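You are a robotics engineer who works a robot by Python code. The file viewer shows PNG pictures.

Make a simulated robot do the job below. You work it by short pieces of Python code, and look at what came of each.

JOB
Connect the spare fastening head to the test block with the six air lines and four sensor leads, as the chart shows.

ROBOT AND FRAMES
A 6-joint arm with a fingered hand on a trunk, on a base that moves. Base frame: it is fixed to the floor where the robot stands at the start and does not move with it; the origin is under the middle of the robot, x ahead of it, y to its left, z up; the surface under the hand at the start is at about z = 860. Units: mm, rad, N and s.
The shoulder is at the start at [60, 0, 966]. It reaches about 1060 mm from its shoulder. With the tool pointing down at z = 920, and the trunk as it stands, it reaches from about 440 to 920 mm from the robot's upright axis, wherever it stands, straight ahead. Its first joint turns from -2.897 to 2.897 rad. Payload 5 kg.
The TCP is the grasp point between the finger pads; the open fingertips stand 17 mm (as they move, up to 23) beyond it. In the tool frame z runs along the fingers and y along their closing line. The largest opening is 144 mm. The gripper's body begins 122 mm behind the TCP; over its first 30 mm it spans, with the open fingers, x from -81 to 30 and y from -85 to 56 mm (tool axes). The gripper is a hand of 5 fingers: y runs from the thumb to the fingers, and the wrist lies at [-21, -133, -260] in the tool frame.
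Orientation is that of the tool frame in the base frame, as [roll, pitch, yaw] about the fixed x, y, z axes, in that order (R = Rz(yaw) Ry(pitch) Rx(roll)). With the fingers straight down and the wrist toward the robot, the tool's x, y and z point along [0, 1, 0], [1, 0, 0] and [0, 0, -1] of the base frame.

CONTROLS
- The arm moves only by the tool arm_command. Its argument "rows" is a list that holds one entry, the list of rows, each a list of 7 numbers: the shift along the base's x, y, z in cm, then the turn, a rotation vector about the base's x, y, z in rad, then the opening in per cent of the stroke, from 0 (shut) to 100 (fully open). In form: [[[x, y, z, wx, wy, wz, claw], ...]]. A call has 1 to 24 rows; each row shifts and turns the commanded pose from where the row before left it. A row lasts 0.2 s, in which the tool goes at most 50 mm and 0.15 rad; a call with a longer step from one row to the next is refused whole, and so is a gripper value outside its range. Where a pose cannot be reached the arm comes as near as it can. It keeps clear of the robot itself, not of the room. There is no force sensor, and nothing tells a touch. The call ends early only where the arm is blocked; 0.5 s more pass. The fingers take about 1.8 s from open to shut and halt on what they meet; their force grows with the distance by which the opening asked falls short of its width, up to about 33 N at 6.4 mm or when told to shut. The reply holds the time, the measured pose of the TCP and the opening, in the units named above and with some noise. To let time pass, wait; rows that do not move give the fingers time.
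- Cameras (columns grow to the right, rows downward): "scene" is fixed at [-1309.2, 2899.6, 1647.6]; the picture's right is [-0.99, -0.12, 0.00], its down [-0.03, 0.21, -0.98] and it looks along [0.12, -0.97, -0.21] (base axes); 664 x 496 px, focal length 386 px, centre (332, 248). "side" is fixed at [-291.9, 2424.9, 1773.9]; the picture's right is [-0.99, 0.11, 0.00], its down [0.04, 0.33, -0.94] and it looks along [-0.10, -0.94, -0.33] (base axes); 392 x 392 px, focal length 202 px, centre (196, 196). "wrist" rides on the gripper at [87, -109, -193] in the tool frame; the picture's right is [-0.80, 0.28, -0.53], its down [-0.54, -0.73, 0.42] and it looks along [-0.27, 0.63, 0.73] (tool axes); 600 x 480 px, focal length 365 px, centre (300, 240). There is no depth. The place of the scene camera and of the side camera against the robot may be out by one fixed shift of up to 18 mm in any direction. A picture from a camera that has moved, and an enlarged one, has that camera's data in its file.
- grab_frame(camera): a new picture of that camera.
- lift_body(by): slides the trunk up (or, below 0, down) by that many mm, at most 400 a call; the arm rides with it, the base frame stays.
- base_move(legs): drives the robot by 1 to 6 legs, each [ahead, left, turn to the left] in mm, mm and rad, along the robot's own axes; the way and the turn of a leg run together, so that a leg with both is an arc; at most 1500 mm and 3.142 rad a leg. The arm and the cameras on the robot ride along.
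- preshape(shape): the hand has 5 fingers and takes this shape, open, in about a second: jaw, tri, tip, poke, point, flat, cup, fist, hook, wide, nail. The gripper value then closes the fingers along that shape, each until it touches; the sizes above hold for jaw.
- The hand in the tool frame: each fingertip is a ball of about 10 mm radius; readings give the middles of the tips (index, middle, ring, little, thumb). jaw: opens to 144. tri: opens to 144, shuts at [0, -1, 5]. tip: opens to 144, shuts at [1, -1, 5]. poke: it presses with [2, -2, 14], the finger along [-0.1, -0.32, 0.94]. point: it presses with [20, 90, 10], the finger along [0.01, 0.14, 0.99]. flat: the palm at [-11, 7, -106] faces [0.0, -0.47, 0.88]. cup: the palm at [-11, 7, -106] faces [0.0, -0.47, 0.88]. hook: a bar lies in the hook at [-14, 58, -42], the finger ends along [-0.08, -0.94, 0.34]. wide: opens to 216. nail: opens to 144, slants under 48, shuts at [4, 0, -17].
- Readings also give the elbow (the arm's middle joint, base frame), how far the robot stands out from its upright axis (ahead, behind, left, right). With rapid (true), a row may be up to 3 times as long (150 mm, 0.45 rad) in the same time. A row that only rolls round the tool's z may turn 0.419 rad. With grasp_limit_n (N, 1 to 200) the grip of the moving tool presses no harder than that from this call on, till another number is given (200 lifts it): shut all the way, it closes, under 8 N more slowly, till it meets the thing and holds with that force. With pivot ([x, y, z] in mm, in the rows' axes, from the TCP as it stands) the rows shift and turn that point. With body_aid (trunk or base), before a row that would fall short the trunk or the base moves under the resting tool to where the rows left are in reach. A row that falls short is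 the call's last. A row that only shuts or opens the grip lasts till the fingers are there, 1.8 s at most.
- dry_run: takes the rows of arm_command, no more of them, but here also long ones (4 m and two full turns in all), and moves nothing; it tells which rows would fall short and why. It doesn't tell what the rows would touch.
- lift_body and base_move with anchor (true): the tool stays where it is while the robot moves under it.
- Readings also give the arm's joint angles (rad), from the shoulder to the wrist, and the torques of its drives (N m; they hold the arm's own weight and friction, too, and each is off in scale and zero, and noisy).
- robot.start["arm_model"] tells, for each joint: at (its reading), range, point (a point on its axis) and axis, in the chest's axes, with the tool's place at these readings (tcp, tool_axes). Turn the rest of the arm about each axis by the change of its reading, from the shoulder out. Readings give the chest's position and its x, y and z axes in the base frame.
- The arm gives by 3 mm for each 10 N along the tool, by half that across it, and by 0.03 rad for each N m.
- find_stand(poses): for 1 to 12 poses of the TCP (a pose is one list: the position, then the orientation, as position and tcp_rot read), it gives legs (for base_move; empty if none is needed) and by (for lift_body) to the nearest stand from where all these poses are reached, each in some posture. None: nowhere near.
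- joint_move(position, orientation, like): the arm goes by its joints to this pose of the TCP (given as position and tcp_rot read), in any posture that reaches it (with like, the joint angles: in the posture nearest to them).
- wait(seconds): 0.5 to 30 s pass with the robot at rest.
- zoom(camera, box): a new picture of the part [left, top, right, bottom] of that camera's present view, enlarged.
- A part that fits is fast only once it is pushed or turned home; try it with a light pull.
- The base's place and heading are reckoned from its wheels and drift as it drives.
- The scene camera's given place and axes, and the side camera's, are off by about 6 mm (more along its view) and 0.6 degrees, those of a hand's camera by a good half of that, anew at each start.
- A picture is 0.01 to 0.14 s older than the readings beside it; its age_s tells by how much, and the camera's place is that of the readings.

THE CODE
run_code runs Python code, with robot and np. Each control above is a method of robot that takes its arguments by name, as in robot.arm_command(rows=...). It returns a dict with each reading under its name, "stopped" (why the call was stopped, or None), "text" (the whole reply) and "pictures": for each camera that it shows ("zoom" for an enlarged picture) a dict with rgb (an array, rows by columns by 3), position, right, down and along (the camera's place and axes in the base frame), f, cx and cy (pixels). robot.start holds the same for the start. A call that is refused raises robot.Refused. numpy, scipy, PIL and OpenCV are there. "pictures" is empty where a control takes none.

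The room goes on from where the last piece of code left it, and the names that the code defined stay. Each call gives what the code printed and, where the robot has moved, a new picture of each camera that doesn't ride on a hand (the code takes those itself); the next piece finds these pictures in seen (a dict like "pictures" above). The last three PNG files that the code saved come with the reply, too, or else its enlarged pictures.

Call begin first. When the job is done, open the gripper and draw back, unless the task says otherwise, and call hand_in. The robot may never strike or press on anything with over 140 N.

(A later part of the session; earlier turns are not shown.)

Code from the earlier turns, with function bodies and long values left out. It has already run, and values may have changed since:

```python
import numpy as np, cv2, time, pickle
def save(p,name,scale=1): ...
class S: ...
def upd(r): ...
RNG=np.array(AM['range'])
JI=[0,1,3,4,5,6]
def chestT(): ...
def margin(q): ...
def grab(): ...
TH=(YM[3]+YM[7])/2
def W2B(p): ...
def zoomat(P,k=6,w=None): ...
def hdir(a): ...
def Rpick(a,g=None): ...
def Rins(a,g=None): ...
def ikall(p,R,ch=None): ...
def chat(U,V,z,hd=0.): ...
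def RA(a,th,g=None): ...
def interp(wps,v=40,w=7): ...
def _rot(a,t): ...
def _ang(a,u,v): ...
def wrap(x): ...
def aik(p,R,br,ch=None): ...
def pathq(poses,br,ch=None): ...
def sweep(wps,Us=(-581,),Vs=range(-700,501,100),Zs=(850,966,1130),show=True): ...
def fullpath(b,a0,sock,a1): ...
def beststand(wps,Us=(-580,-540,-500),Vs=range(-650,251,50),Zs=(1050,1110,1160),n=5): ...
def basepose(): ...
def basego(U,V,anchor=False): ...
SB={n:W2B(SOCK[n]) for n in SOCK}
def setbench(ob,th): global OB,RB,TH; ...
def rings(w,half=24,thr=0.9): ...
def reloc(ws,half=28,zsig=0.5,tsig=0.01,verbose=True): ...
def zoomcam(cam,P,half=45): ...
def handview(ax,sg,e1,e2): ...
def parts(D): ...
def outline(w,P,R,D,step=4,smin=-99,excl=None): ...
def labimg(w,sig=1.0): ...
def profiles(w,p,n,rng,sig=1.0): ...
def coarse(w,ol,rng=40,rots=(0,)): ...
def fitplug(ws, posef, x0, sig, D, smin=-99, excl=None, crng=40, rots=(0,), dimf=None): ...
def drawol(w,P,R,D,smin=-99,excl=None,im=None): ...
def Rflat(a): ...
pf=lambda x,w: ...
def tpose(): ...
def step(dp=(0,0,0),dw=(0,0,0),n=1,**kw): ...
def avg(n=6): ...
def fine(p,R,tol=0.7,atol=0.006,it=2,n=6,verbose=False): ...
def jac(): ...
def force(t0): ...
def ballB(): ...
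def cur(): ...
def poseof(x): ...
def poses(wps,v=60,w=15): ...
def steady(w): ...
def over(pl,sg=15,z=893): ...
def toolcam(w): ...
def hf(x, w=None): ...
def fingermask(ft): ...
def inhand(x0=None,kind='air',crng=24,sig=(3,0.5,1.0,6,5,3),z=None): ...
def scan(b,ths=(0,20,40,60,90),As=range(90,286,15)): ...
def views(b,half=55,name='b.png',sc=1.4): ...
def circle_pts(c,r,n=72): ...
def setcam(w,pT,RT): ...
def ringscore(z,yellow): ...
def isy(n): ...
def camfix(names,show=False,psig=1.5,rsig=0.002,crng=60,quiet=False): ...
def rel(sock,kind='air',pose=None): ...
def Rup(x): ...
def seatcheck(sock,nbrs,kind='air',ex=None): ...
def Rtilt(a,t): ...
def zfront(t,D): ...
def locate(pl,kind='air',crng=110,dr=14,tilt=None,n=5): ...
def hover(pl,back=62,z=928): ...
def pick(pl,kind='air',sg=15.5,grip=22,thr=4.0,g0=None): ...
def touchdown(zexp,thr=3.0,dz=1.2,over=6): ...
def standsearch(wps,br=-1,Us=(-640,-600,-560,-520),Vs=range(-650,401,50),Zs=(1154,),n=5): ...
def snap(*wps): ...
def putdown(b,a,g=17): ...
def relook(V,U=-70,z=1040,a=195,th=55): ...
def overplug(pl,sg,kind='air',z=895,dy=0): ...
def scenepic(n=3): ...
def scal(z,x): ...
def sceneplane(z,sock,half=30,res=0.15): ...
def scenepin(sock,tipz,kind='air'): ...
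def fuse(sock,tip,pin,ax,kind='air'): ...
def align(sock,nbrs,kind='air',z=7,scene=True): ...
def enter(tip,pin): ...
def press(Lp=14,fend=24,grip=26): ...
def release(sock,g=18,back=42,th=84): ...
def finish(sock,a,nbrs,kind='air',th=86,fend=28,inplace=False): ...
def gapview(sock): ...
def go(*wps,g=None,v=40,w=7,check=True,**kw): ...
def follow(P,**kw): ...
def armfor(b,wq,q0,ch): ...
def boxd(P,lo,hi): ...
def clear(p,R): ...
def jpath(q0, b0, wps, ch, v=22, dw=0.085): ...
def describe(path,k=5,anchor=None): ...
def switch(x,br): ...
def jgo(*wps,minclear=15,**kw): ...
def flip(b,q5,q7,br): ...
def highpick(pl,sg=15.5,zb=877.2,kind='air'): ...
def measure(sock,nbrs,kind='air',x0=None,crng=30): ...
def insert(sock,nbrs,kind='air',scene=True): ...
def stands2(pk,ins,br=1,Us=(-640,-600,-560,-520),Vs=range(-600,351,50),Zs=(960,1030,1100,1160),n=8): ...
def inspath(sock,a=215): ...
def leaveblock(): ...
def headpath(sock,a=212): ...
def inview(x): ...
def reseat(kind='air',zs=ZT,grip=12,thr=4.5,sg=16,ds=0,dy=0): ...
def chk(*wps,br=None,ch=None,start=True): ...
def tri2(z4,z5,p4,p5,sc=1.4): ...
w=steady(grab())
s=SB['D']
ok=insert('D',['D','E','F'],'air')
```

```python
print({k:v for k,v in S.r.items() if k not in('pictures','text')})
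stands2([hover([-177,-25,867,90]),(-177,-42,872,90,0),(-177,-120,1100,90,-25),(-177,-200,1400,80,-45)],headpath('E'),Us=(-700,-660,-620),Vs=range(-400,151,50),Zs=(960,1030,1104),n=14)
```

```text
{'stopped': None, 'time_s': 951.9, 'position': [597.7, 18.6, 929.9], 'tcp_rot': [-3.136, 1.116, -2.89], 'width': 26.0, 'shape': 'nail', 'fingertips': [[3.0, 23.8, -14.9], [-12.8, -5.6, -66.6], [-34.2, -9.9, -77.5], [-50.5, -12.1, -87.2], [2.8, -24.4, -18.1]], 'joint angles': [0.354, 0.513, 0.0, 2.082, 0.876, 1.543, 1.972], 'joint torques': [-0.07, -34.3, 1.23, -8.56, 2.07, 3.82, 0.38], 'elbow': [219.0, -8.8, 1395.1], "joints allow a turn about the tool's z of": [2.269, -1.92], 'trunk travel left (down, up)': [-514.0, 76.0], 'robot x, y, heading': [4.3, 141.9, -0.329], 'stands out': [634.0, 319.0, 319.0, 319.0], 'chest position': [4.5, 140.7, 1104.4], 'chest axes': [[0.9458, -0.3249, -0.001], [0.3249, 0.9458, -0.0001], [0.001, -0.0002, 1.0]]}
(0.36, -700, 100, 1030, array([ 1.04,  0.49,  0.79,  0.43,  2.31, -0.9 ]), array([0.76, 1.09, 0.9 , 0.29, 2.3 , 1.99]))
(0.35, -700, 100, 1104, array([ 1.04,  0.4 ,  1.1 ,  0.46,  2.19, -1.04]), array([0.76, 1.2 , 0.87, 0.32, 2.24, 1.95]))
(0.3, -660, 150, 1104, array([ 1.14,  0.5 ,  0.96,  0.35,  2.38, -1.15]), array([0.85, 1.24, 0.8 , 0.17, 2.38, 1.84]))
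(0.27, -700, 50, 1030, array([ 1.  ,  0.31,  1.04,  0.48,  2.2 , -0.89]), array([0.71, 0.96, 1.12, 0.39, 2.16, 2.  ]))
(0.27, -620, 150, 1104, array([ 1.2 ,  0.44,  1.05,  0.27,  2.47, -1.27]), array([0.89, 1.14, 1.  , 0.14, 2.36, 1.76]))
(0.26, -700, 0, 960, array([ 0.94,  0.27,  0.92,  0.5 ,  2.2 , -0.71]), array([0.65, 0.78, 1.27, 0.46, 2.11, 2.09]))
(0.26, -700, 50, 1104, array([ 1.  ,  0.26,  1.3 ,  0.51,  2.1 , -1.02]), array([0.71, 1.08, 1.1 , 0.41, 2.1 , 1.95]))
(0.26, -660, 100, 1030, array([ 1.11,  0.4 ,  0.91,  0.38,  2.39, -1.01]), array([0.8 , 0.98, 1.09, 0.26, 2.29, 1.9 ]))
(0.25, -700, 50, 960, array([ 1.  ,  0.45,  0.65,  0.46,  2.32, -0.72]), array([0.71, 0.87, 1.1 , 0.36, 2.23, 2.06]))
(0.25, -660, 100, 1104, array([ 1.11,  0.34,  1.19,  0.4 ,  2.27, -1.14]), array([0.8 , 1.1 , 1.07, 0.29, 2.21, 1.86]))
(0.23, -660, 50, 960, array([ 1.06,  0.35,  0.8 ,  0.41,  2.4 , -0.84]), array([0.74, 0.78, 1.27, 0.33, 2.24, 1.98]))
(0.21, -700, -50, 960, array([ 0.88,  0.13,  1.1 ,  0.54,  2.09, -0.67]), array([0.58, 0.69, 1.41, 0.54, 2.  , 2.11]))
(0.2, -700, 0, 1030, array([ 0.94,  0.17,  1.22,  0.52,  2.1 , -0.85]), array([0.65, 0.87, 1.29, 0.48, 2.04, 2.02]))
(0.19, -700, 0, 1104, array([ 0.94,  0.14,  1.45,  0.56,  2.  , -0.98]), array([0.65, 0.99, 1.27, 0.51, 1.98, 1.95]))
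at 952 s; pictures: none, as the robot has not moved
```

```python
def jq(x,U,V,z,br=1):
    q=aik(*poseof(np.array(x,float)),br,chat(U,V,z,TH)); return None if q is None else (q[JI].round(2),round(margin(q),2))
print(RNG if 'RNG' in globals() else [ (j['range']) for j in robot.start['arm_model']['joints']] if isinstance(robot.start['arm_model'],dict) and 'joints' in robot.start['arm_model'] else robot.start['arm_model'])
for U,V,z in [(-620,-220,1104),(-620,-220,960),(-680,-220,960),(-680,-120,1030),(-680,-120,960),(-680,-20,1104),(-680,-20,1030)]:
    print((U,V,z),'left',jq((-177,-42,872,90,0),U,V,z),jq((-177,-104,928,90,0),U,V,z),'E',jq(headpath('E')[2],U,V,z))
for U,V,z in [(-620,-220,1104),(-620,-220,1170),(-620,-400,1170),(-620,-550,1170),(-620,-100,1170)]:
    print((U,V,z),'right +1',jq((-178,-510,872,270,0),U,V,z),'-1',jq((-178,-510,872,270,0),U,V,z,-1))
```

```text
[[-2.862  2.862]
 [-1.466  2.059]
 [ 0.     0.   ]
 [ 0.035  2.566]
 [-2.862  2.862]
 [-2.862  2.862]
 [-3.002  3.002]]
(-620, -220, 1104) left (array([-0.28,  0.07,  2.67,  2.75,  0.38, -2.52]), np.float64(-0.1)) (array([-0.04, -0.16,  2.69,  1.75,  0.3 , -1.66]), np.float64(-0.12)) E (array([0.38, 0.63, 1.99, 0.91, 1.62, 1.84]), np.float64(0.58))
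(-620, -220, 960) left (array([-0.28, -0.37,  2.58,  0.34,  0.27, -0.04]), np.float64(-0.02)) (array([-0.04, -0.5 ,  2.52,  0.39,  0.58, -0.38]), np.float64(0.05)) E (array([0.38, 0.33, 1.99, 0.82, 1.7 , 2.11]), np.float64(0.58))
(-680, -220, 960) left (array([-0.23, -0.19,  2.43,  0.53,  0.27, -0.26]), np.float64(0.14)) (array([-0.03, -0.3 ,  2.37,  0.47,  0.54, -0.45]), np.float64(0.19)) E (array([0.34, 0.46, 1.79, 0.85, 1.67, 2.19]), np.float64(0.77))
(-680, -120, 1030) left (array([ 0.09, -0.05,  2.51,  1.39,  0.38, -1.44]), np.float64(0.06)) (array([ 0.28, -0.15,  2.43,  0.91,  0.6 , -1.18]), np.float64(0.14)) E (array([0.5 , 0.67, 1.66, 0.69, 1.81, 2.02]), np.float64(0.91))
(-680, -120, 960) left (array([ 0.09, -0.21,  2.45,  0.82,  0.48, -0.88]), np.float64(0.12)) (array([ 0.28, -0.27,  2.34,  0.61,  0.74, -0.91]), np.float64(0.22)) E (array([0.5 , 0.56, 1.64, 0.66, 1.87, 2.12]), np.float64(0.88))
(-680, -20, 1104) left (array([ 0.39,  0.22,  2.45,  1.56,  0.59, -2.01]), np.float64(0.11)) (array([ 0.55,  0.13,  2.36,  1.1 ,  0.7 , -1.7 ]), np.float64(0.2)) E (array([0.64, 0.92, 1.41, 0.53, 1.94, 1.92]), np.float64(0.92))
(-680, -20, 1030) left (array([ 0.39,  0.01,  2.44,  1.16,  0.6 , -1.56]), np.float64(0.13)) (array([ 0.55, -0.04,  2.32,  0.82,  0.8 , -1.41]), np.float64(0.25)) E (array([0.64, 0.8 , 1.43, 0.5 , 2.  , 1.99]), np.float64(0.86))
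(-620, -220, 1104) right +1 (array([ 0.34,  0.63,  1.77, -0.97,  1.6 ,  2.71]), np.float64(0.3)) -1 (array([ 0.34,  0.63,  1.77,  3.13, -1.6 ,  0.52]), np.float64(-0.26))
(-620, -220, 1170) right +1 (array([ 0.34,  0.76,  1.74, -0.93,  1.47,  2.81]), np.float64(0.19)) -1 (array([ 0.34,  0.76,  1.74,  3.06, -1.47,  0.52]), np.float64(-0.2))
(-620, -400, 1170) right +1 (array([ 0.01,  0.71,  1.86, -0.73,  1.5 ,  3.01]), np.float64(-0.01)) -1 (array([ 0.01,  0.71,  1.86, -3.  , -1.5 ,  0.74]), np.float64(-0.14))
(-620, -550, 1170) right +1 (array([-0.28,  0.74,  1.79, -0.57,  1.59,  3.13]), np.float64(-0.13)) -1 (array([-0.28,  0.74,  1.79, -2.77, -1.59,  0.93]), np.float64(0.09))
(-620, -100, 1170) right +1 (array([ 0.53,  0.86,  1.54, -1.04,  1.5 ,  2.64]), np.float64(0.36)) -1 (array([ 0.53,  0.86,  1.54,  2.97, -1.5 ,  0.37]), np.float64(-0.11))
at 952 s; pictures: none, as the robot has not moved
```

```python
def leavehead():
    c=cur(); go((c[0]-15,c[1]-60,c[2]+25,214,84),(c[0]-40,c[1]-100,1030,215,75),v=20)
def jto(x,*pre):
    q=aik(*poseof(np.array(x,float)),S.br); assert q is not None and margin(q)>0.03,q
    return jgo(*pre,(*x[:3],*q[4:]))
leavehead()
pl=[-178,-523,867.4,270]
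h=hover(pl); jto((h[0],h[1],1020,270,0)); go(h)
pl,im,w=locate(pl,'air'); save(np.hstack([w['rgb'],im]),'a.png'); print(S.q)
```

```text
plug [-178.968 -519.634  867.4    270.576    0.   ] med 0.59 [np.float64(0.79)]
[ 0.232  0.497  0.     1.817 -0.963  1.733  2.672]
at 961 s; pictures: scene, side, a.png
```

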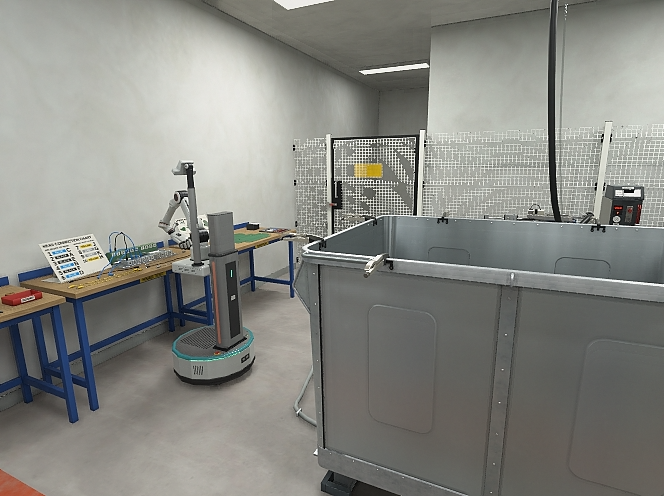

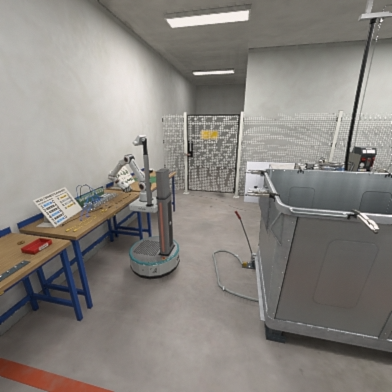

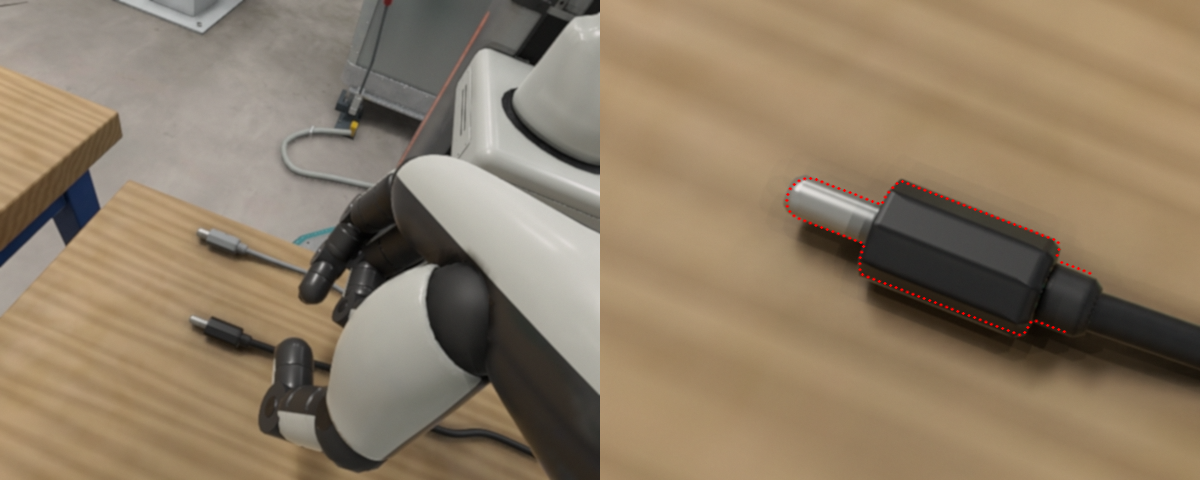

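```python
im=pick(pl,'air',sg=16.5,grip=12); save(im,'a.png'); print(cur(),S.q)
wps=[(-178,-440,1050,-0.97,1.45,2.6),(-178,-330,1230,-0.9,0.9,2.3),(-200,-200,1380,-0.5,0.6,1.6),(-225,0,1400,0.3,0.6,0.6),(-235,180,1385,0.8,0.6,0.1)]
p=jpath(S.q,ballB(),wps,chestT()); describe(p,3)
```

```text
over [-0.586  1.411  0.124]
touch  [874.8 874.3 F-0.7] [873.4 872.5 F-0.9] [872.0 872.0 F1.9] [870.6 872.3 F2.1] [869.2 871.9 F4.0]
grip 10.0 9.5
inhand [13.91   2.641 -3.926  3.084 -0.555  1.276] med 0.36 [np.float64(0.62)] ymid 2.0 w 8.2 tip px [111.643 306.658]
[-180.795 -505.448  899.506  270.452    0.118] [ 0.319  0.564  0.     1.794 -0.976  1.632  2.67 ]
[-180. -497.  918.] pin [ 0.06 -1.    0.  ] y [-1.   -0.06 -0.04] q [ 0.29  0.49  1.85 -0.98  1.61  2.66] table 46 
[-179. -473.  975.] pin [ 0.19 -0.98  0.03] y [-0.97 -0.19 -0.14] q [ 0.24  0.26  1.99 -0.97  1.54  2.64] table 100 
[-178. -448. 1031.] pin [ 0.32 -0.95  0.08] y [-0.91 -0.33 -0.26] q [ 0.18  0.04  2.1  -0.97  1.47  2.61] table 153 
[-178. -418. 1086.] pin [ 0.5  -0.85  0.17] y [-0.76 -0.52 -0.38] q [ 0.13 -0.24  2.24 -0.96  1.34  2.54] table 199 
[-178. -385. 1140.] pin [ 0.65 -0.69  0.31] y [-0.53 -0.71 -0.46] q [ 0.08 -0.51  2.38 -0.94  1.18  2.45] table 239 
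[-178. -352. 1194.] pin [ 0.72 -0.49  0.49] y [-0.26 -0.85 -0.47] q [ 0.04 -0.75  2.47 -0.91  1.01  2.36] table 276 
[-180. -317. 1245.] pin [ 0.72 -0.29  0.63] y [-0.01 -0.92 -0.4 ] q [ 0.01 -0.92  2.52 -0.86  0.87  2.23] table 316 
[-187. -278. 1290.] pin [ 0.7  -0.09  0.71] y [ 0.2  -0.93 -0.31] q [-0.02 -1.03  2.52 -0.74  0.78  2.02] table 357 
[-193. -239. 1335.] pin [0.63 0.11 0.77] y [ 0.38 -0.91 -0.18] q [-0.05 -1.1   2.49 -0.62  0.69  1.81] table 402 
[-200. -200. 1380.] pin [0.52 0.31 0.8 ] y [ 0.53 -0.85 -0.02] q [-0.09 -1.12  2.45 -0.5   0.6   1.6 ] table 450 
[-206. -150. 1385.] pin [0.46 0.43 0.78] y [ 0.67 -0.74  0.01] q [-0.16 -1.11  2.42 -0.3   0.6   1.35] head 457 
[-212. -100. 1390.] pin [0.38 0.54 0.75] y [ 0.79 -0.61  0.04] q [-0.22 -1.06  2.38 -0.1   0.6   1.1 ] head 461 
[-219.  -50. 1395.] pin [0.27 0.63 0.73] y [ 0.89 -0.46  0.07] q [-0.28 -1.    2.34  0.1   0.6   0.85] head 466 
[-225.    0. 1400.] pin [0.14 0.69 0.7 ] y [ 0.95 -0.3   0.1 ] q [-0.34 -0.91  2.3   0.3   0.6   0.6 ] head 470 
[-228.   60. 1395.] pin [0.05 0.71 0.7 ] y [ 0.99 -0.13  0.07] q [-0.44 -0.79  2.25  0.47  0.6   0.43] head 461 
[-232.  120. 1390.] pin [-0.04  0.71  0.7 ] y [1.   0.02 0.04] q [-0.53 -0.65  2.18  0.63  0.6   0.27] head 452 
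[-235.  180. 1385.] pin [-0.13  0.69  0.72] y [0.99 0.16 0.02] q [-0.61 -0.51  2.11  0.8   0.6   0.1 ] head 446 
[-235.  180. 1385.] pin [-0.13  0.69  0.72] y [0.99 0.16 0.02] q [-0.61 -0.51  2.11  0.8   0.6   0.1 ] head 446
at 979 s; pictures: scene, side, a.png
```

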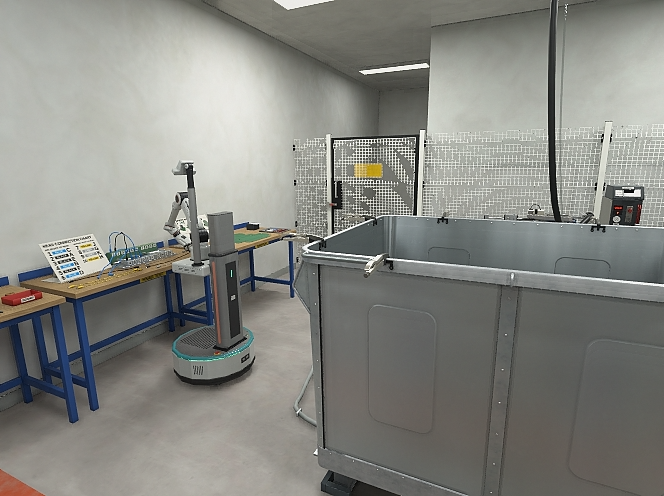

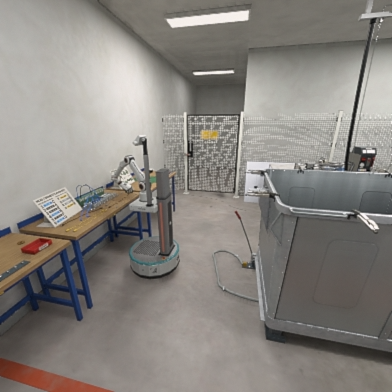

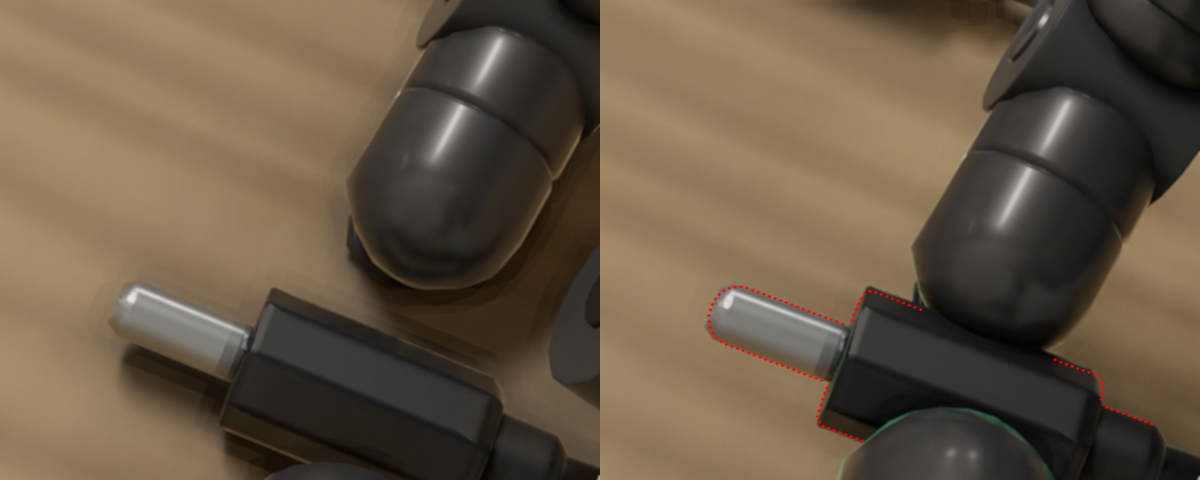

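```python
im=reseat('air',ds=1.8); save(im,'a.png')
```

```text
touch  [874.1 874.3 F-0.5] [872.7 874.5 F-0.8] [871.3 872.3 F2.5] [869.9 871.7 F4.9]
grip 9.8 8.8 [4.8, 13.6, -16.6] [3.2, -15.9, -19.3]
inhand [17.05   2.602 -2.583  2.512 -1.067 -1.309] med 0.56 [np.float64(0.65)] ymid 1.2 w 8.6 tip px [ 85.404 287.459]
at 995 s; pictures: scene, side, a.png
```

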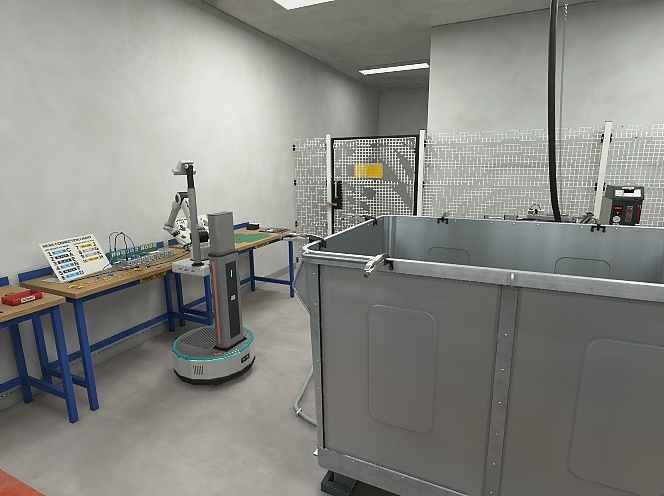

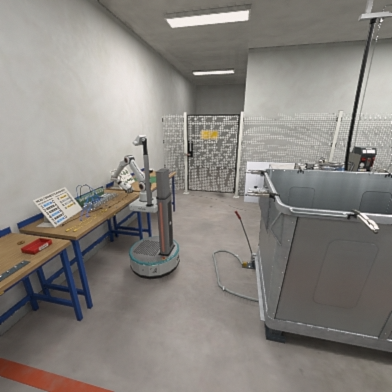

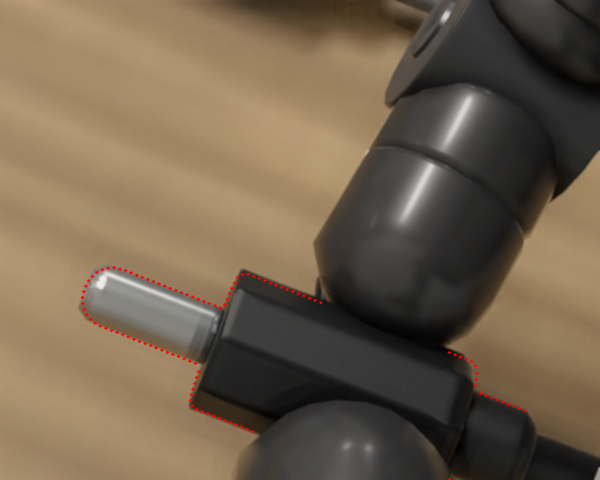

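```python
jgo((-170,-440,1050,-0.97,1.45,2.6),(-150,-320,1230,-0.9,0.9,2.3),(-140,-180,1390,-0.5,0.6,1.6))
x,im=inhand(S.hx,'air',crng=40,sig=(3,1,1,15,6,20))
jgo((-180,0,1410,0.3,0.6,0.6),(-245,205,1385,0.8,0.6,0.15)); upd(robot.wait(seconds=2.5))
x,im2=inhand(S.hx,'air',crng=40,sig=(3,1,1,15,6,20)); save(np.hstack([im,im2]),'a.png')
z4,z5=views((-150,150,1080),75); print(cur())
```

```text
JOINTS DIFFER [ 0.021 -0.634  0.     2.402 -0.918  1.021  2.363] [-0.13  -0.872  0.     2.289 -0.5    0.6    1.6  ]
inhand [18.336  2.85  -2.483  4.565 -6.699 -7.23 ] med 0.48 [np.float64(0.79)] ymid 1.0 w 6.8 tip px [ 78.307 275.725]
JOINTS DIFFER [ 0.024 -0.632  0.     2.402 -0.916  1.018  2.361] [-0.658 -0.465  0.     2.081  0.8    0.6    0.15 ]
inhand [18.332  2.856 -2.462  4.365 -6.612 -7.205] med 0.42 [np.float64(0.79)] ymid 1.0 w 6.8 tip px [ 78.279 275.633]
[-152.82  -347.545 1188.926  341.796  -27.632]
at 1004 s; pictures: scene, side, a.png, b.png
```

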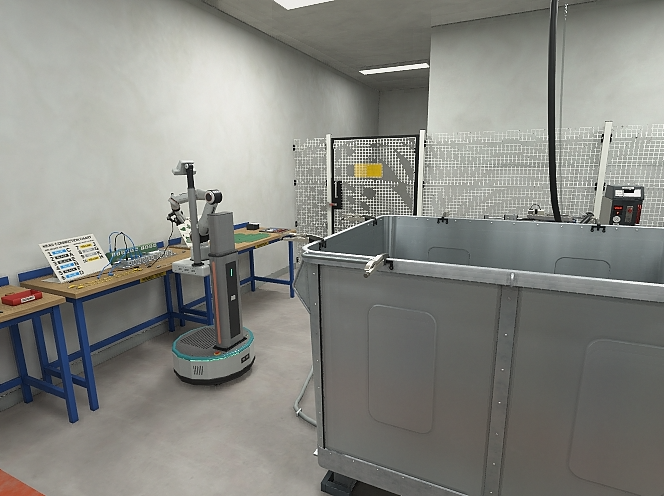

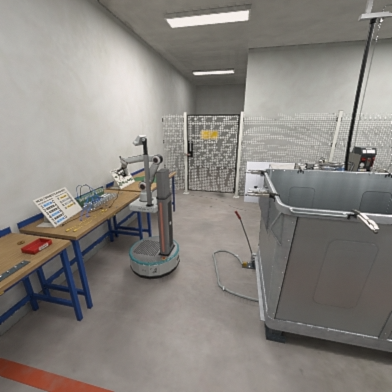

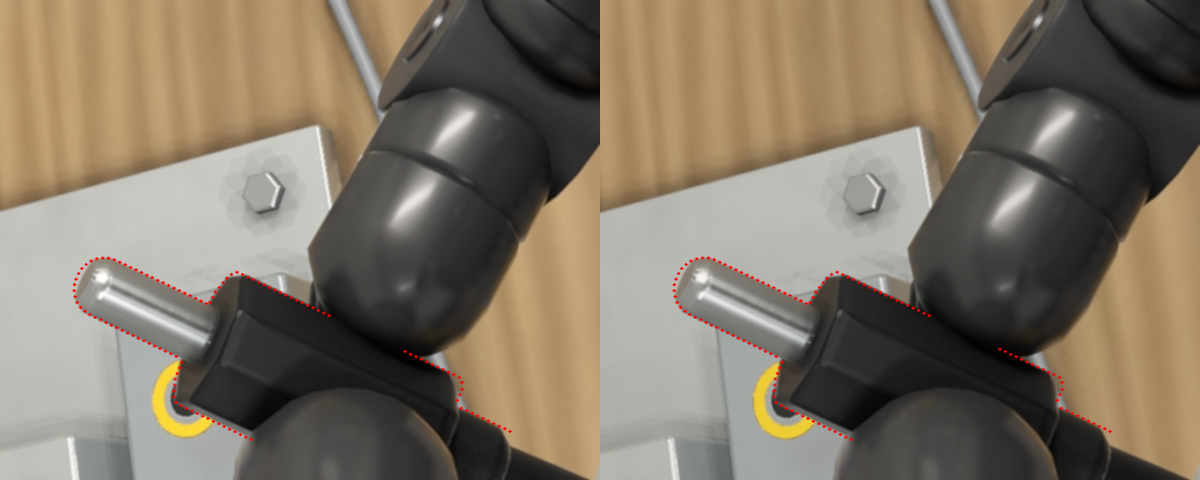

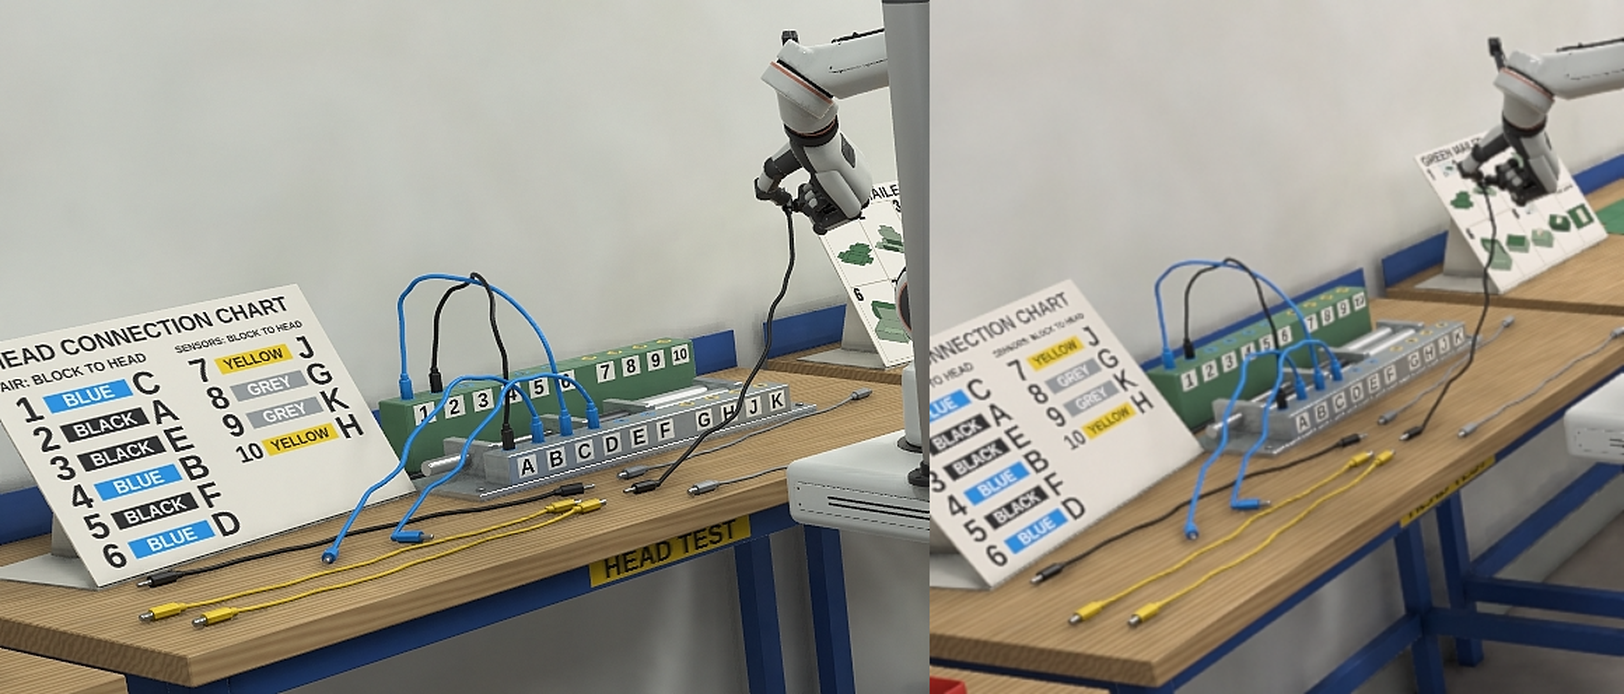

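```python
r=step((0,0,0)); print(S.r['stopped'])
d=robot.dry_run(rows=[[[0,0,5,0,0,0,0],[-3,0,5,0,0,0,0]]]); print(d['text'][:700])
ch=chat(-710,-220,1104,TH)
q0=aik(S.p,S.R,1,ch); print(q0)
wps=[(-140,-280,1270,-0.8,0.8,2.2),(-130,-180,1390,-0.3,0.6,1.3),(-170,0,1410,0.5,0.7,0.3),(-245,205,1385,0.8,0.6,0.15)]
p=jpath(q0,ballB(),wps,ch); describe(p,3)
```

```text
None
would fall short: row 1, 2 (row 1: the arm would meet the robot's body; short by 47.0 mm and 0.0 rad; the last pose is in reach with the trunk moved by -200.0 mm; with body_aid the robot looks for a place from which the rows are in reach)
fingertips at the last pose, as now bent (base frame): [[375.0, -134.0, 1284.0], [325.0, -97.0, 1318.0], [312.0, -77.0, 1308.0], [301.0, -63.0, 1302.0], [387.0, -113.0, 1297.0]]
[ 0.028 -0.341  0.     2.204 -0.955  0.943  2.478]
[-150. -334. 1205.] pin [ 0.77 -0.44  0.47] y [-0.21 -0.87 -0.45] q [ 0.02 -0.37  2.2  -0.92  0.91  2.42] table 290 
[-143. -294. 1254.] pin [ 0.8  -0.27  0.54] y [-0.01 -0.9  -0.43] q [-0.01 -0.45  2.19 -0.83  0.83  2.26] table 332 
[-138. -262. 1292.] pin [ 0.8  -0.09  0.59] y [ 0.16 -0.92 -0.37] q [-0.02 -0.49  2.15 -0.71  0.76  2.04] head 364 
[-135. -235. 1325.] pin [0.78 0.08 0.62] y [ 0.32 -0.9  -0.29] q [-0.02 -0.51  2.11 -0.57  0.71  1.79] head 391 
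[-133. -207. 1357.] pin [0.73 0.26 0.64] y [ 0.47 -0.86 -0.18] q [-0.02 -0.52  2.07 -0.44  0.65  1.55] head 419 
[-130. -180. 1390.] pin [0.63 0.43 0.65] y [ 0.6  -0.8  -0.06] q [-0.03 -0.52  2.02 -0.3   0.6   1.3 ] wall 432 
[-140. -135. 1395.] pin [0.57 0.53 0.63] y [ 0.71 -0.7  -0.06] q [-0.06 -0.52  2.   -0.1   0.62  1.05] wall 437 
[-150.  -90. 1400.] pin [0.47 0.62 0.63] y [ 0.81 -0.58 -0.04] q [-0.09 -0.5   1.99  0.1   0.65  0.8 ] wall 439 
[-160.  -45. 1405.] pin [0.35 0.69 0.64] y [ 0.9  -0.44 -0.02] q [-0.12 -0.48  1.97  0.3   0.68  0.55] wall 441 
[-170.   -0. 1410.] pin [0.21 0.73 0.65] y [ 0.96 -0.29  0.01] q [-0.16 -0.44  1.95  0.5   0.7   0.3 ] wall 444 
[-193.   61. 1402.] pin [0.13 0.73 0.67] y [ 0.99 -0.17 -0.  ] q [-0.28 -0.42  1.97  0.59  0.67  0.26] head 458 
[-215.  123. 1395.] pin [0.05 0.72 0.7 ] y [ 1.   -0.05 -0.02] q [-0.39 -0.38  1.96  0.68  0.64  0.21] head 452 
[-238.  184. 1387.] pin [-0.01  0.7   0.72] y [ 1.    0.06 -0.04] q [-0.51 -0.31  1.94  0.77  0.61  0.16] head 450 
[-245.  205. 1385.] pin [-0.03  0.69  0.72] y [ 0.99  0.1  -0.05] q [-0.55 -0.29  1.93  0.8   0.6   0.15] head 451
at 1004 s; pictures: scene, side
```

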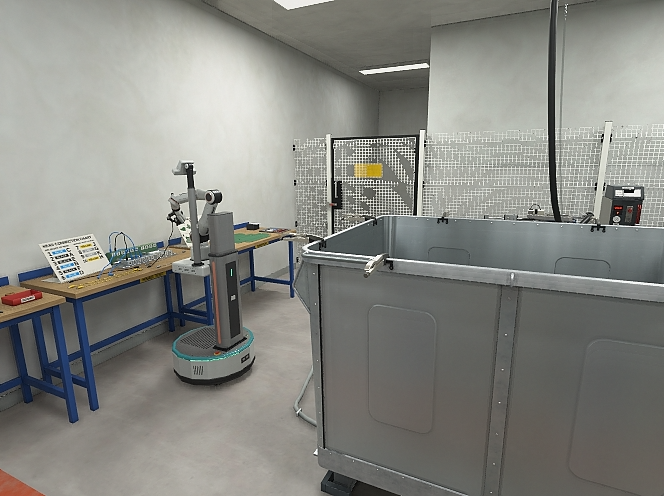

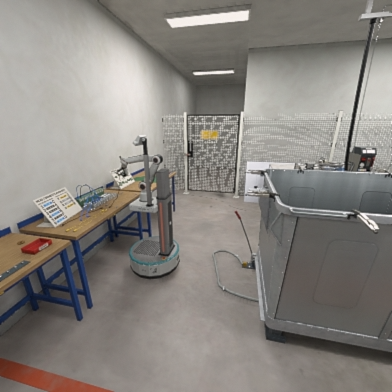

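```python
def jgo(*wps,minclear=15,**kw):
    path=jpath(S.q,ballB(),wps,chestT()); assert path is not None,'no path'
    m=min(margin(q) for q,p,R in path); c=min(min(clear(p,R).values()) for q,p,R in path[1:] or path); q2=min(q[1] for q,p,R in path[1:] or path)
    assert m>0.03 and c>minclear and q2>-0.6,(m,c,q2)
    r=follow([(p,R) for q,p,R in path],**kw); d=np.abs(S.q-path[-1][0]).max()
    assert d<0.15,('JOINTS DIFFER',S.q,path[-1][0],r['text'][:300])
    return r
basego(-710,-220,anchor=True); print(cur(),S.q)
jgo((-140,-280,1270,-0.8,0.8,2.2),(-130,-180,1390,-0.3,0.6,1.3),(-170,0,1410,0.5,0.7,0.3),(-245,205,1385,0.8,0.6,0.15)); upd(robot.wait(seconds=2.5))
x,im2=inhand(S.hx,'air',crng=40,sig=(3,1,1,15,6,20)); save(im2,'a.png')
z4,z5=views((-150,150,1080),75); print(cur())
```

```text
base (array([-708.37 , -220.139]), np.float64(-0.016829383467616255))
[-150.561 -347.941 1189.26   341.898  -27.652] [ 0.012 -0.346  0.     2.21  -0.948  0.934  2.482]
inhand [18.108  2.511 -2.076  4.328 -8.006 -9.643] med 0.37 [np.float64(0.85)] ymid 1.5 w 6.9 tip px [ 83.685 269.245]
[-246.201  205.943 1386.159   95.669  -46.585]
at 1020 s; pictures: scene, side, a.png, b.png
```

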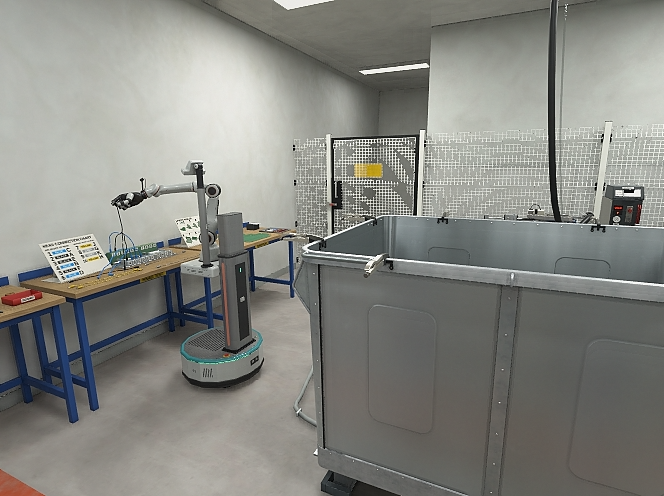

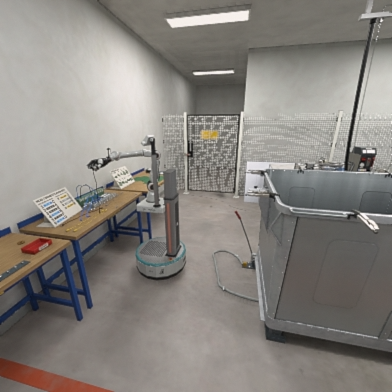

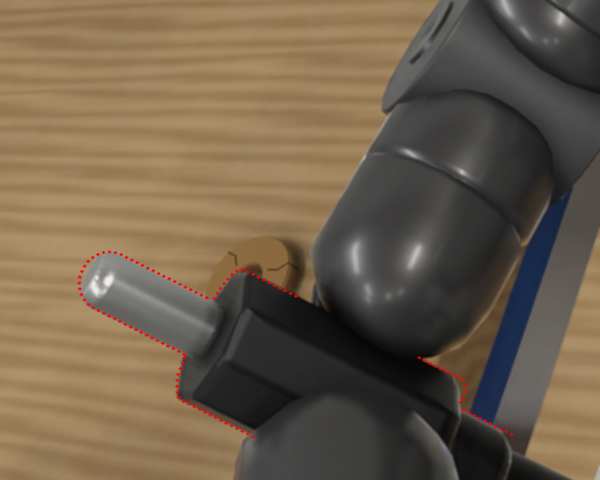

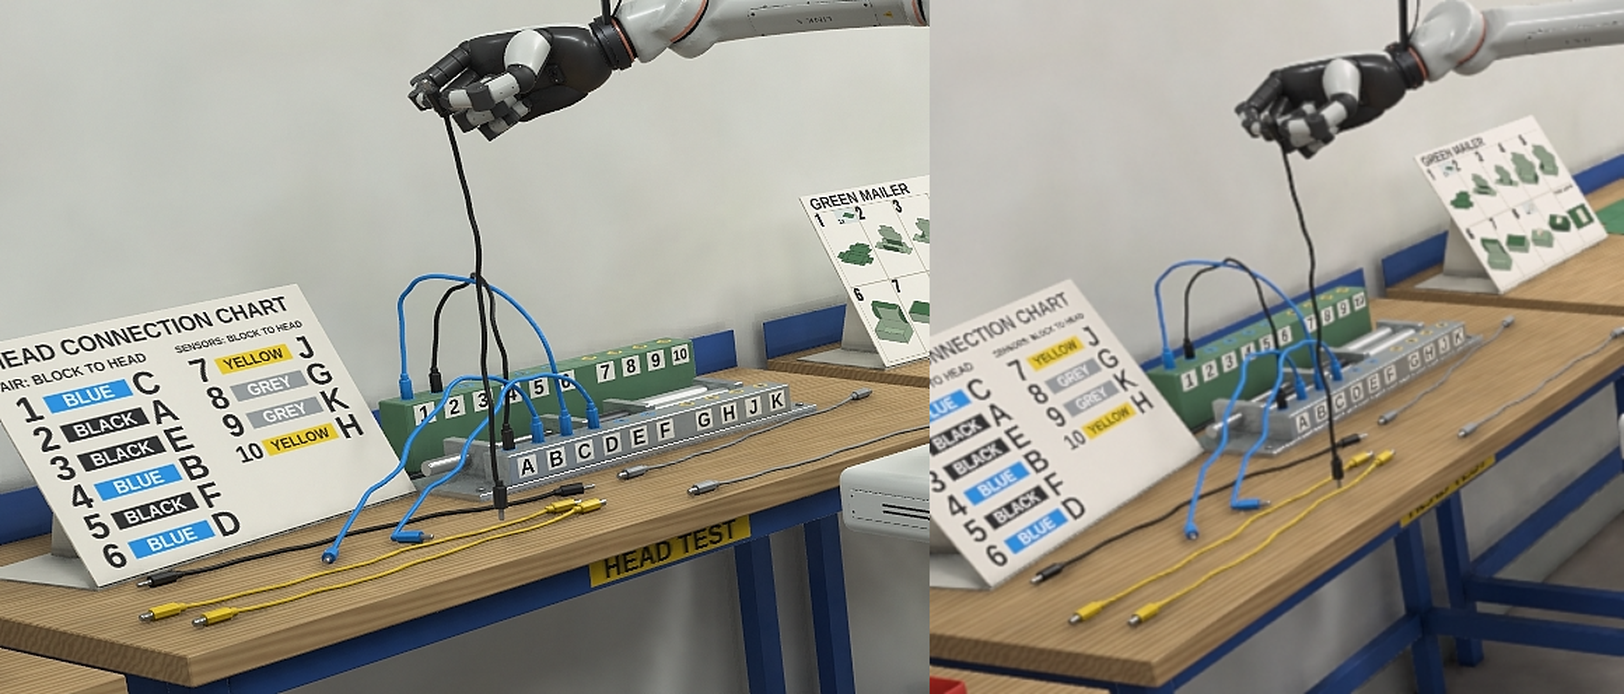

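```python
print('A',tri2(z4,z5,(508,449),(1283,409)),'tip',tri2(z4,z5,(502,519),(1339,488)),'Dtip',tri2(z4,z5,(433,538),(1270,503)),'Drear',tri2(z4,z5,(393,537),(1233,503)),'Y2',tri2(z4,z5,(606,504),(1394,454)))
```

```text
A [-15.151   6.397 916.148] tip [-238.695  190.795  894.779] Dtip [-137.786  205.782  866.453] Drear [-95.056 224.255 868.988] Y2 [-200.326   20.232  867.405]
at 1020 s; pictures: none, as the robot has not moved
```

```python
q1=aik(*poseof(np.array((-40,-155,1010,212,80),float)),1); print(q1)
wps=[(-260,122,1384,0.8,0.65,0.1),(-260,122,1352,0.8,0.65,0.1),(-240,70,1325,0.8,0.66,0.25),(-180,0,1255,0.8,0.7,0.65),(-110,-80,1150,0.8,1.0,1.3),(-40,-155,1010,*q1[4:])]
p=jpath(S.q,ballB(),wps,chestT()); describe(p,3)
jgo(wps[0]); upd(robot.wait(seconds=1.5)); jgo(wps[1]); step(); jgo(*wps[2:5])
z4,z5=views((-120,30,1020),60,'a.png')
jgo(wps[5])
x,im2=inhand(S.hx,'air',crng=40,sig=(3,1,1,15,6,20))
z4,z5=views((-120,30,960),55)
```

```text
[0.271 0.496 0.    1.809 0.81  1.542 2.335]
[-250.  185. 1386.] pin [-0.02  0.69  0.72] y [ 1.    0.08 -0.04] q [-0.54 -0.34  1.98  0.8   0.61  0.14] head 452 
[-260.  122. 1384.] pin [0.01 0.69 0.72] y [ 1.    0.   -0.02] q [-0.42 -0.49  2.1   0.8   0.65  0.1 ] head 455 
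[-253.  105. 1343.] pin [0.12 0.68 0.72] y [ 0.99 -0.05 -0.12] q [-0.39 -0.5   2.17  0.8   0.65  0.15] head 416 
[-230.   58. 1313.] pin [0.35 0.58 0.74] y [ 0.93 -0.2  -0.3 ] q [-0.28 -0.52  2.24  0.8   0.67  0.32] table 378 
[-200.   23. 1278.] pin [0.59 0.41 0.7 ] y [ 0.81 -0.29 -0.51] q [-0.19 -0.47  2.27  0.8   0.69  0.52] table 336 
[-171.  -10. 1242.] pin [0.79 0.19 0.58] y [ 0.61 -0.32 -0.73] q [-0.11 -0.39  2.28  0.8   0.74  0.73] table 297 
[-145.  -40. 1202.] pin [ 0.94 -0.06  0.33] y [ 0.31 -0.23 -0.92] q [-0.03 -0.28  2.25  0.8   0.85  0.98] head 253 
[-119.  -70. 1163.] pin [ 0.96 -0.28  0.01] y [-0.   -0.05 -1.  ] q [ 0.04 -0.15  2.21  0.8   0.96  1.22] head 212 
[ -99.  -92. 1128.] pin [ 0.85 -0.41 -0.32] y [-0.27  0.18 -0.95] q [ 0.1  -0.03  2.15  0.8   1.08  1.46] head 186 
[ -83. -109. 1096.] pin [ 0.65 -0.44 -0.62] y [-0.47  0.42 -0.78] q [0.15 0.1  2.08 0.8  1.21 1.7 ] head 162 
[ -67. -126. 1064.] pin [ 0.37 -0.37 -0.85] y [-0.58  0.63 -0.52] q [0.2  0.24 1.99 0.81 1.33 1.94] head 138 
[ -51. -143. 1032.] pin [ 0.06 -0.22 -0.97] y [-0.58  0.79 -0.21] q [0.24 0.39 1.89 0.81 1.46 2.18] head 110 
[ -40. -155. 1010.] pin [-0.15 -0.09 -0.98] y [-0.53  0.85 -0.  ] q [0.27 0.5  1.81 0.81 1.54 2.33] head 87 
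inhand [ 18.495   2.803  -3.713   2.199  -4.108 -11.745] med 0.55 [np.float64(0.84)] ymid 1.2 w 5.5 tip px [ 73.054 282.497]
at 1035 s; pictures: scene, side, a.png, b.png
```

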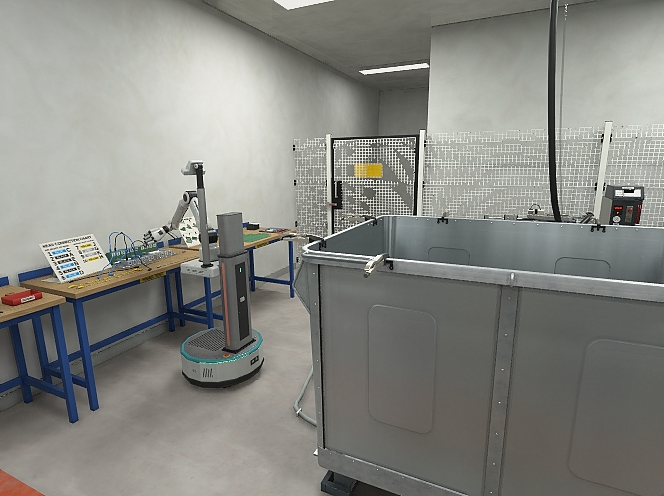

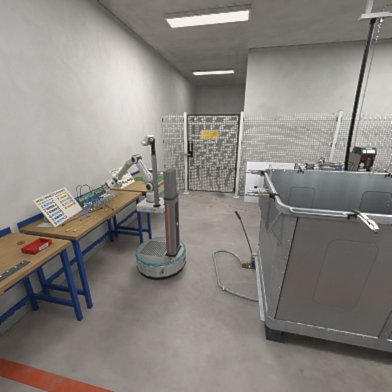

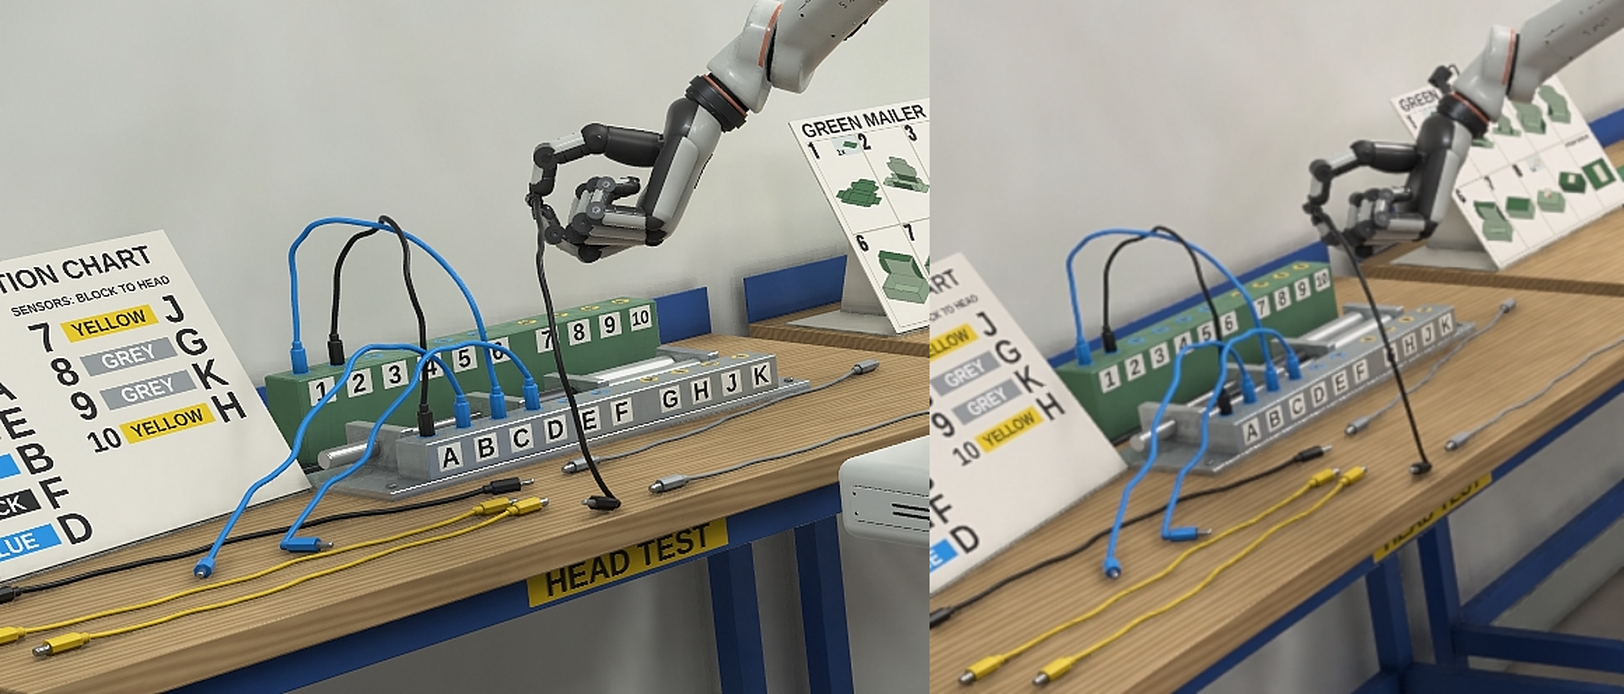

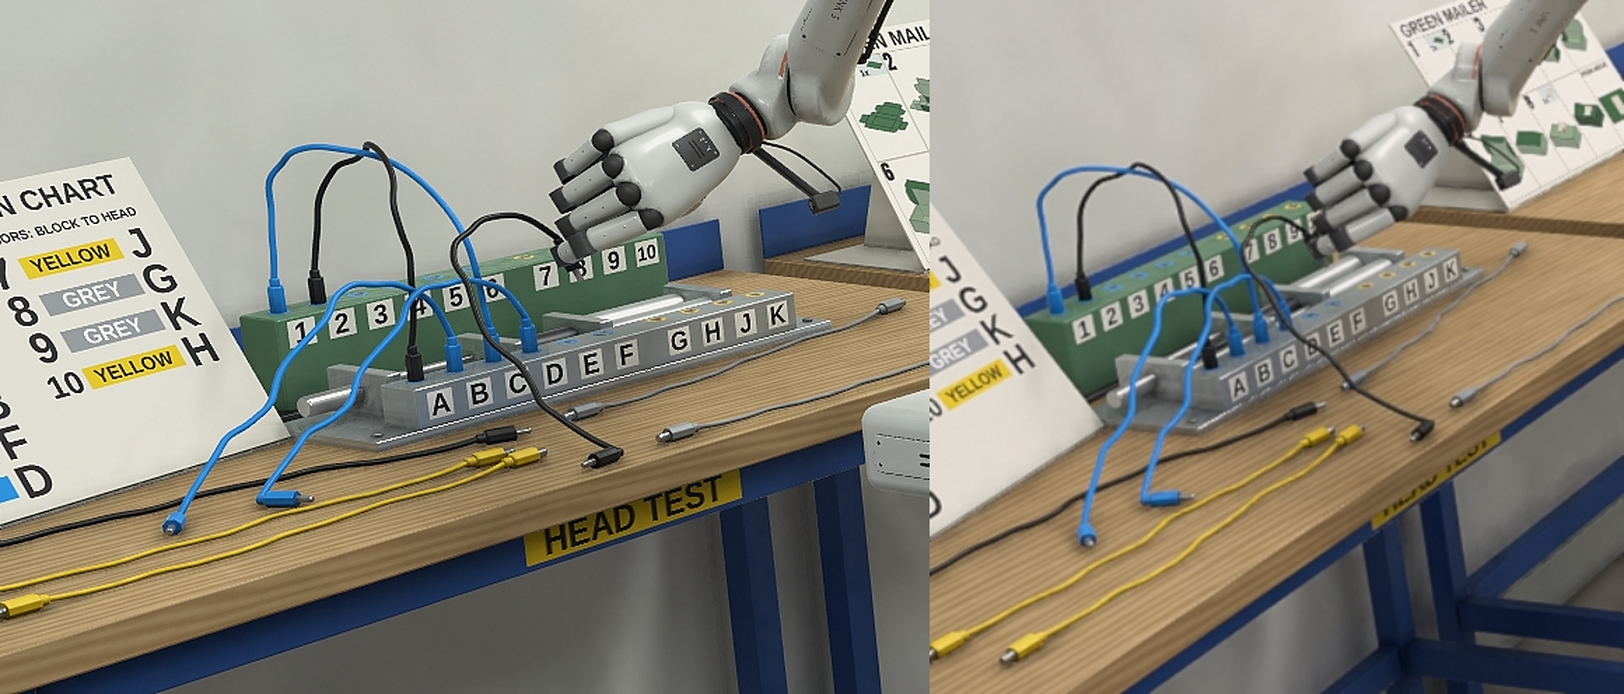

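```python
print('A',tri2(z4,z5,(415,381),(1212,369)),'tip',tri2(z4,z5,(582,465),(1413,438)),'rear',tri2(z4,z5,(621,452),(1430,424)),'Y2',tri2(z4,z5,(546,453),(1364,430)),'G2',tri2(z4,z5,(657,438),(1452,404)))
avg(2); w=steady(grab()); save(w['rgb'],'a.png',1.3)
```

```text
A [-14.844   5.493 915.037] tip [-275.547   43.576  873.157] rear [-262.547   -7.736  868.849] Y2 [-205.498   24.992  870.037] G2 [-263.103  -48.598  873.751]
at 1036 s; pictures: scene, side, a.png
```

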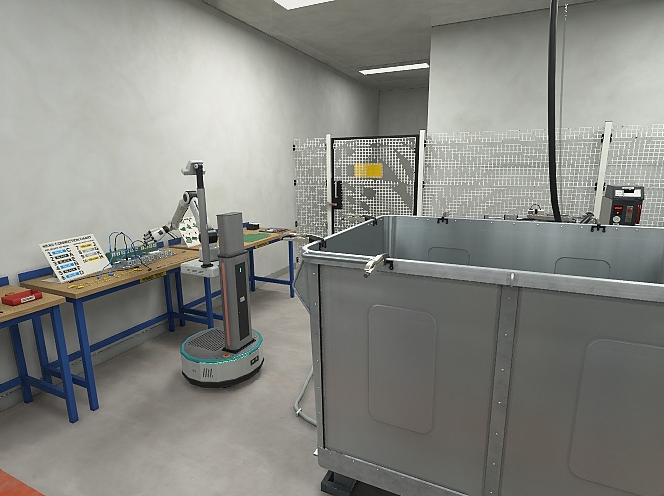

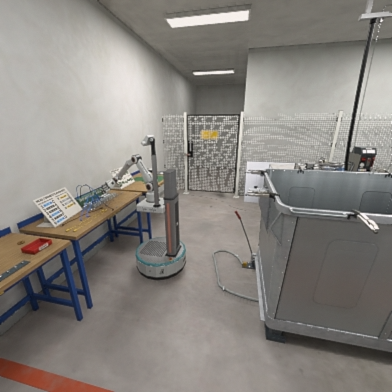

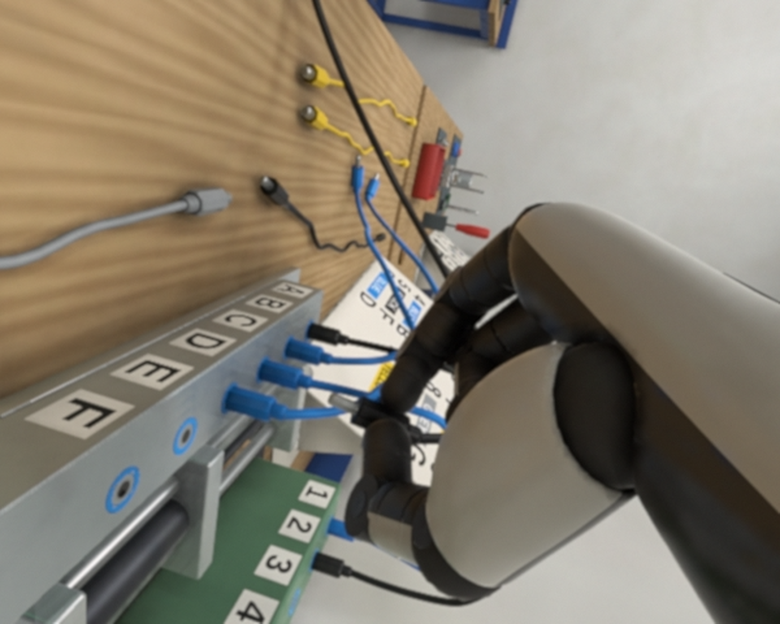

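```python
go((20,-190,1045,212,80),(100,-185,1050,212,80),v=18)
z4,z5=views((-100,-20,960),50)
```

```text
at 1038 s; pictures: scene, side, b.png
```

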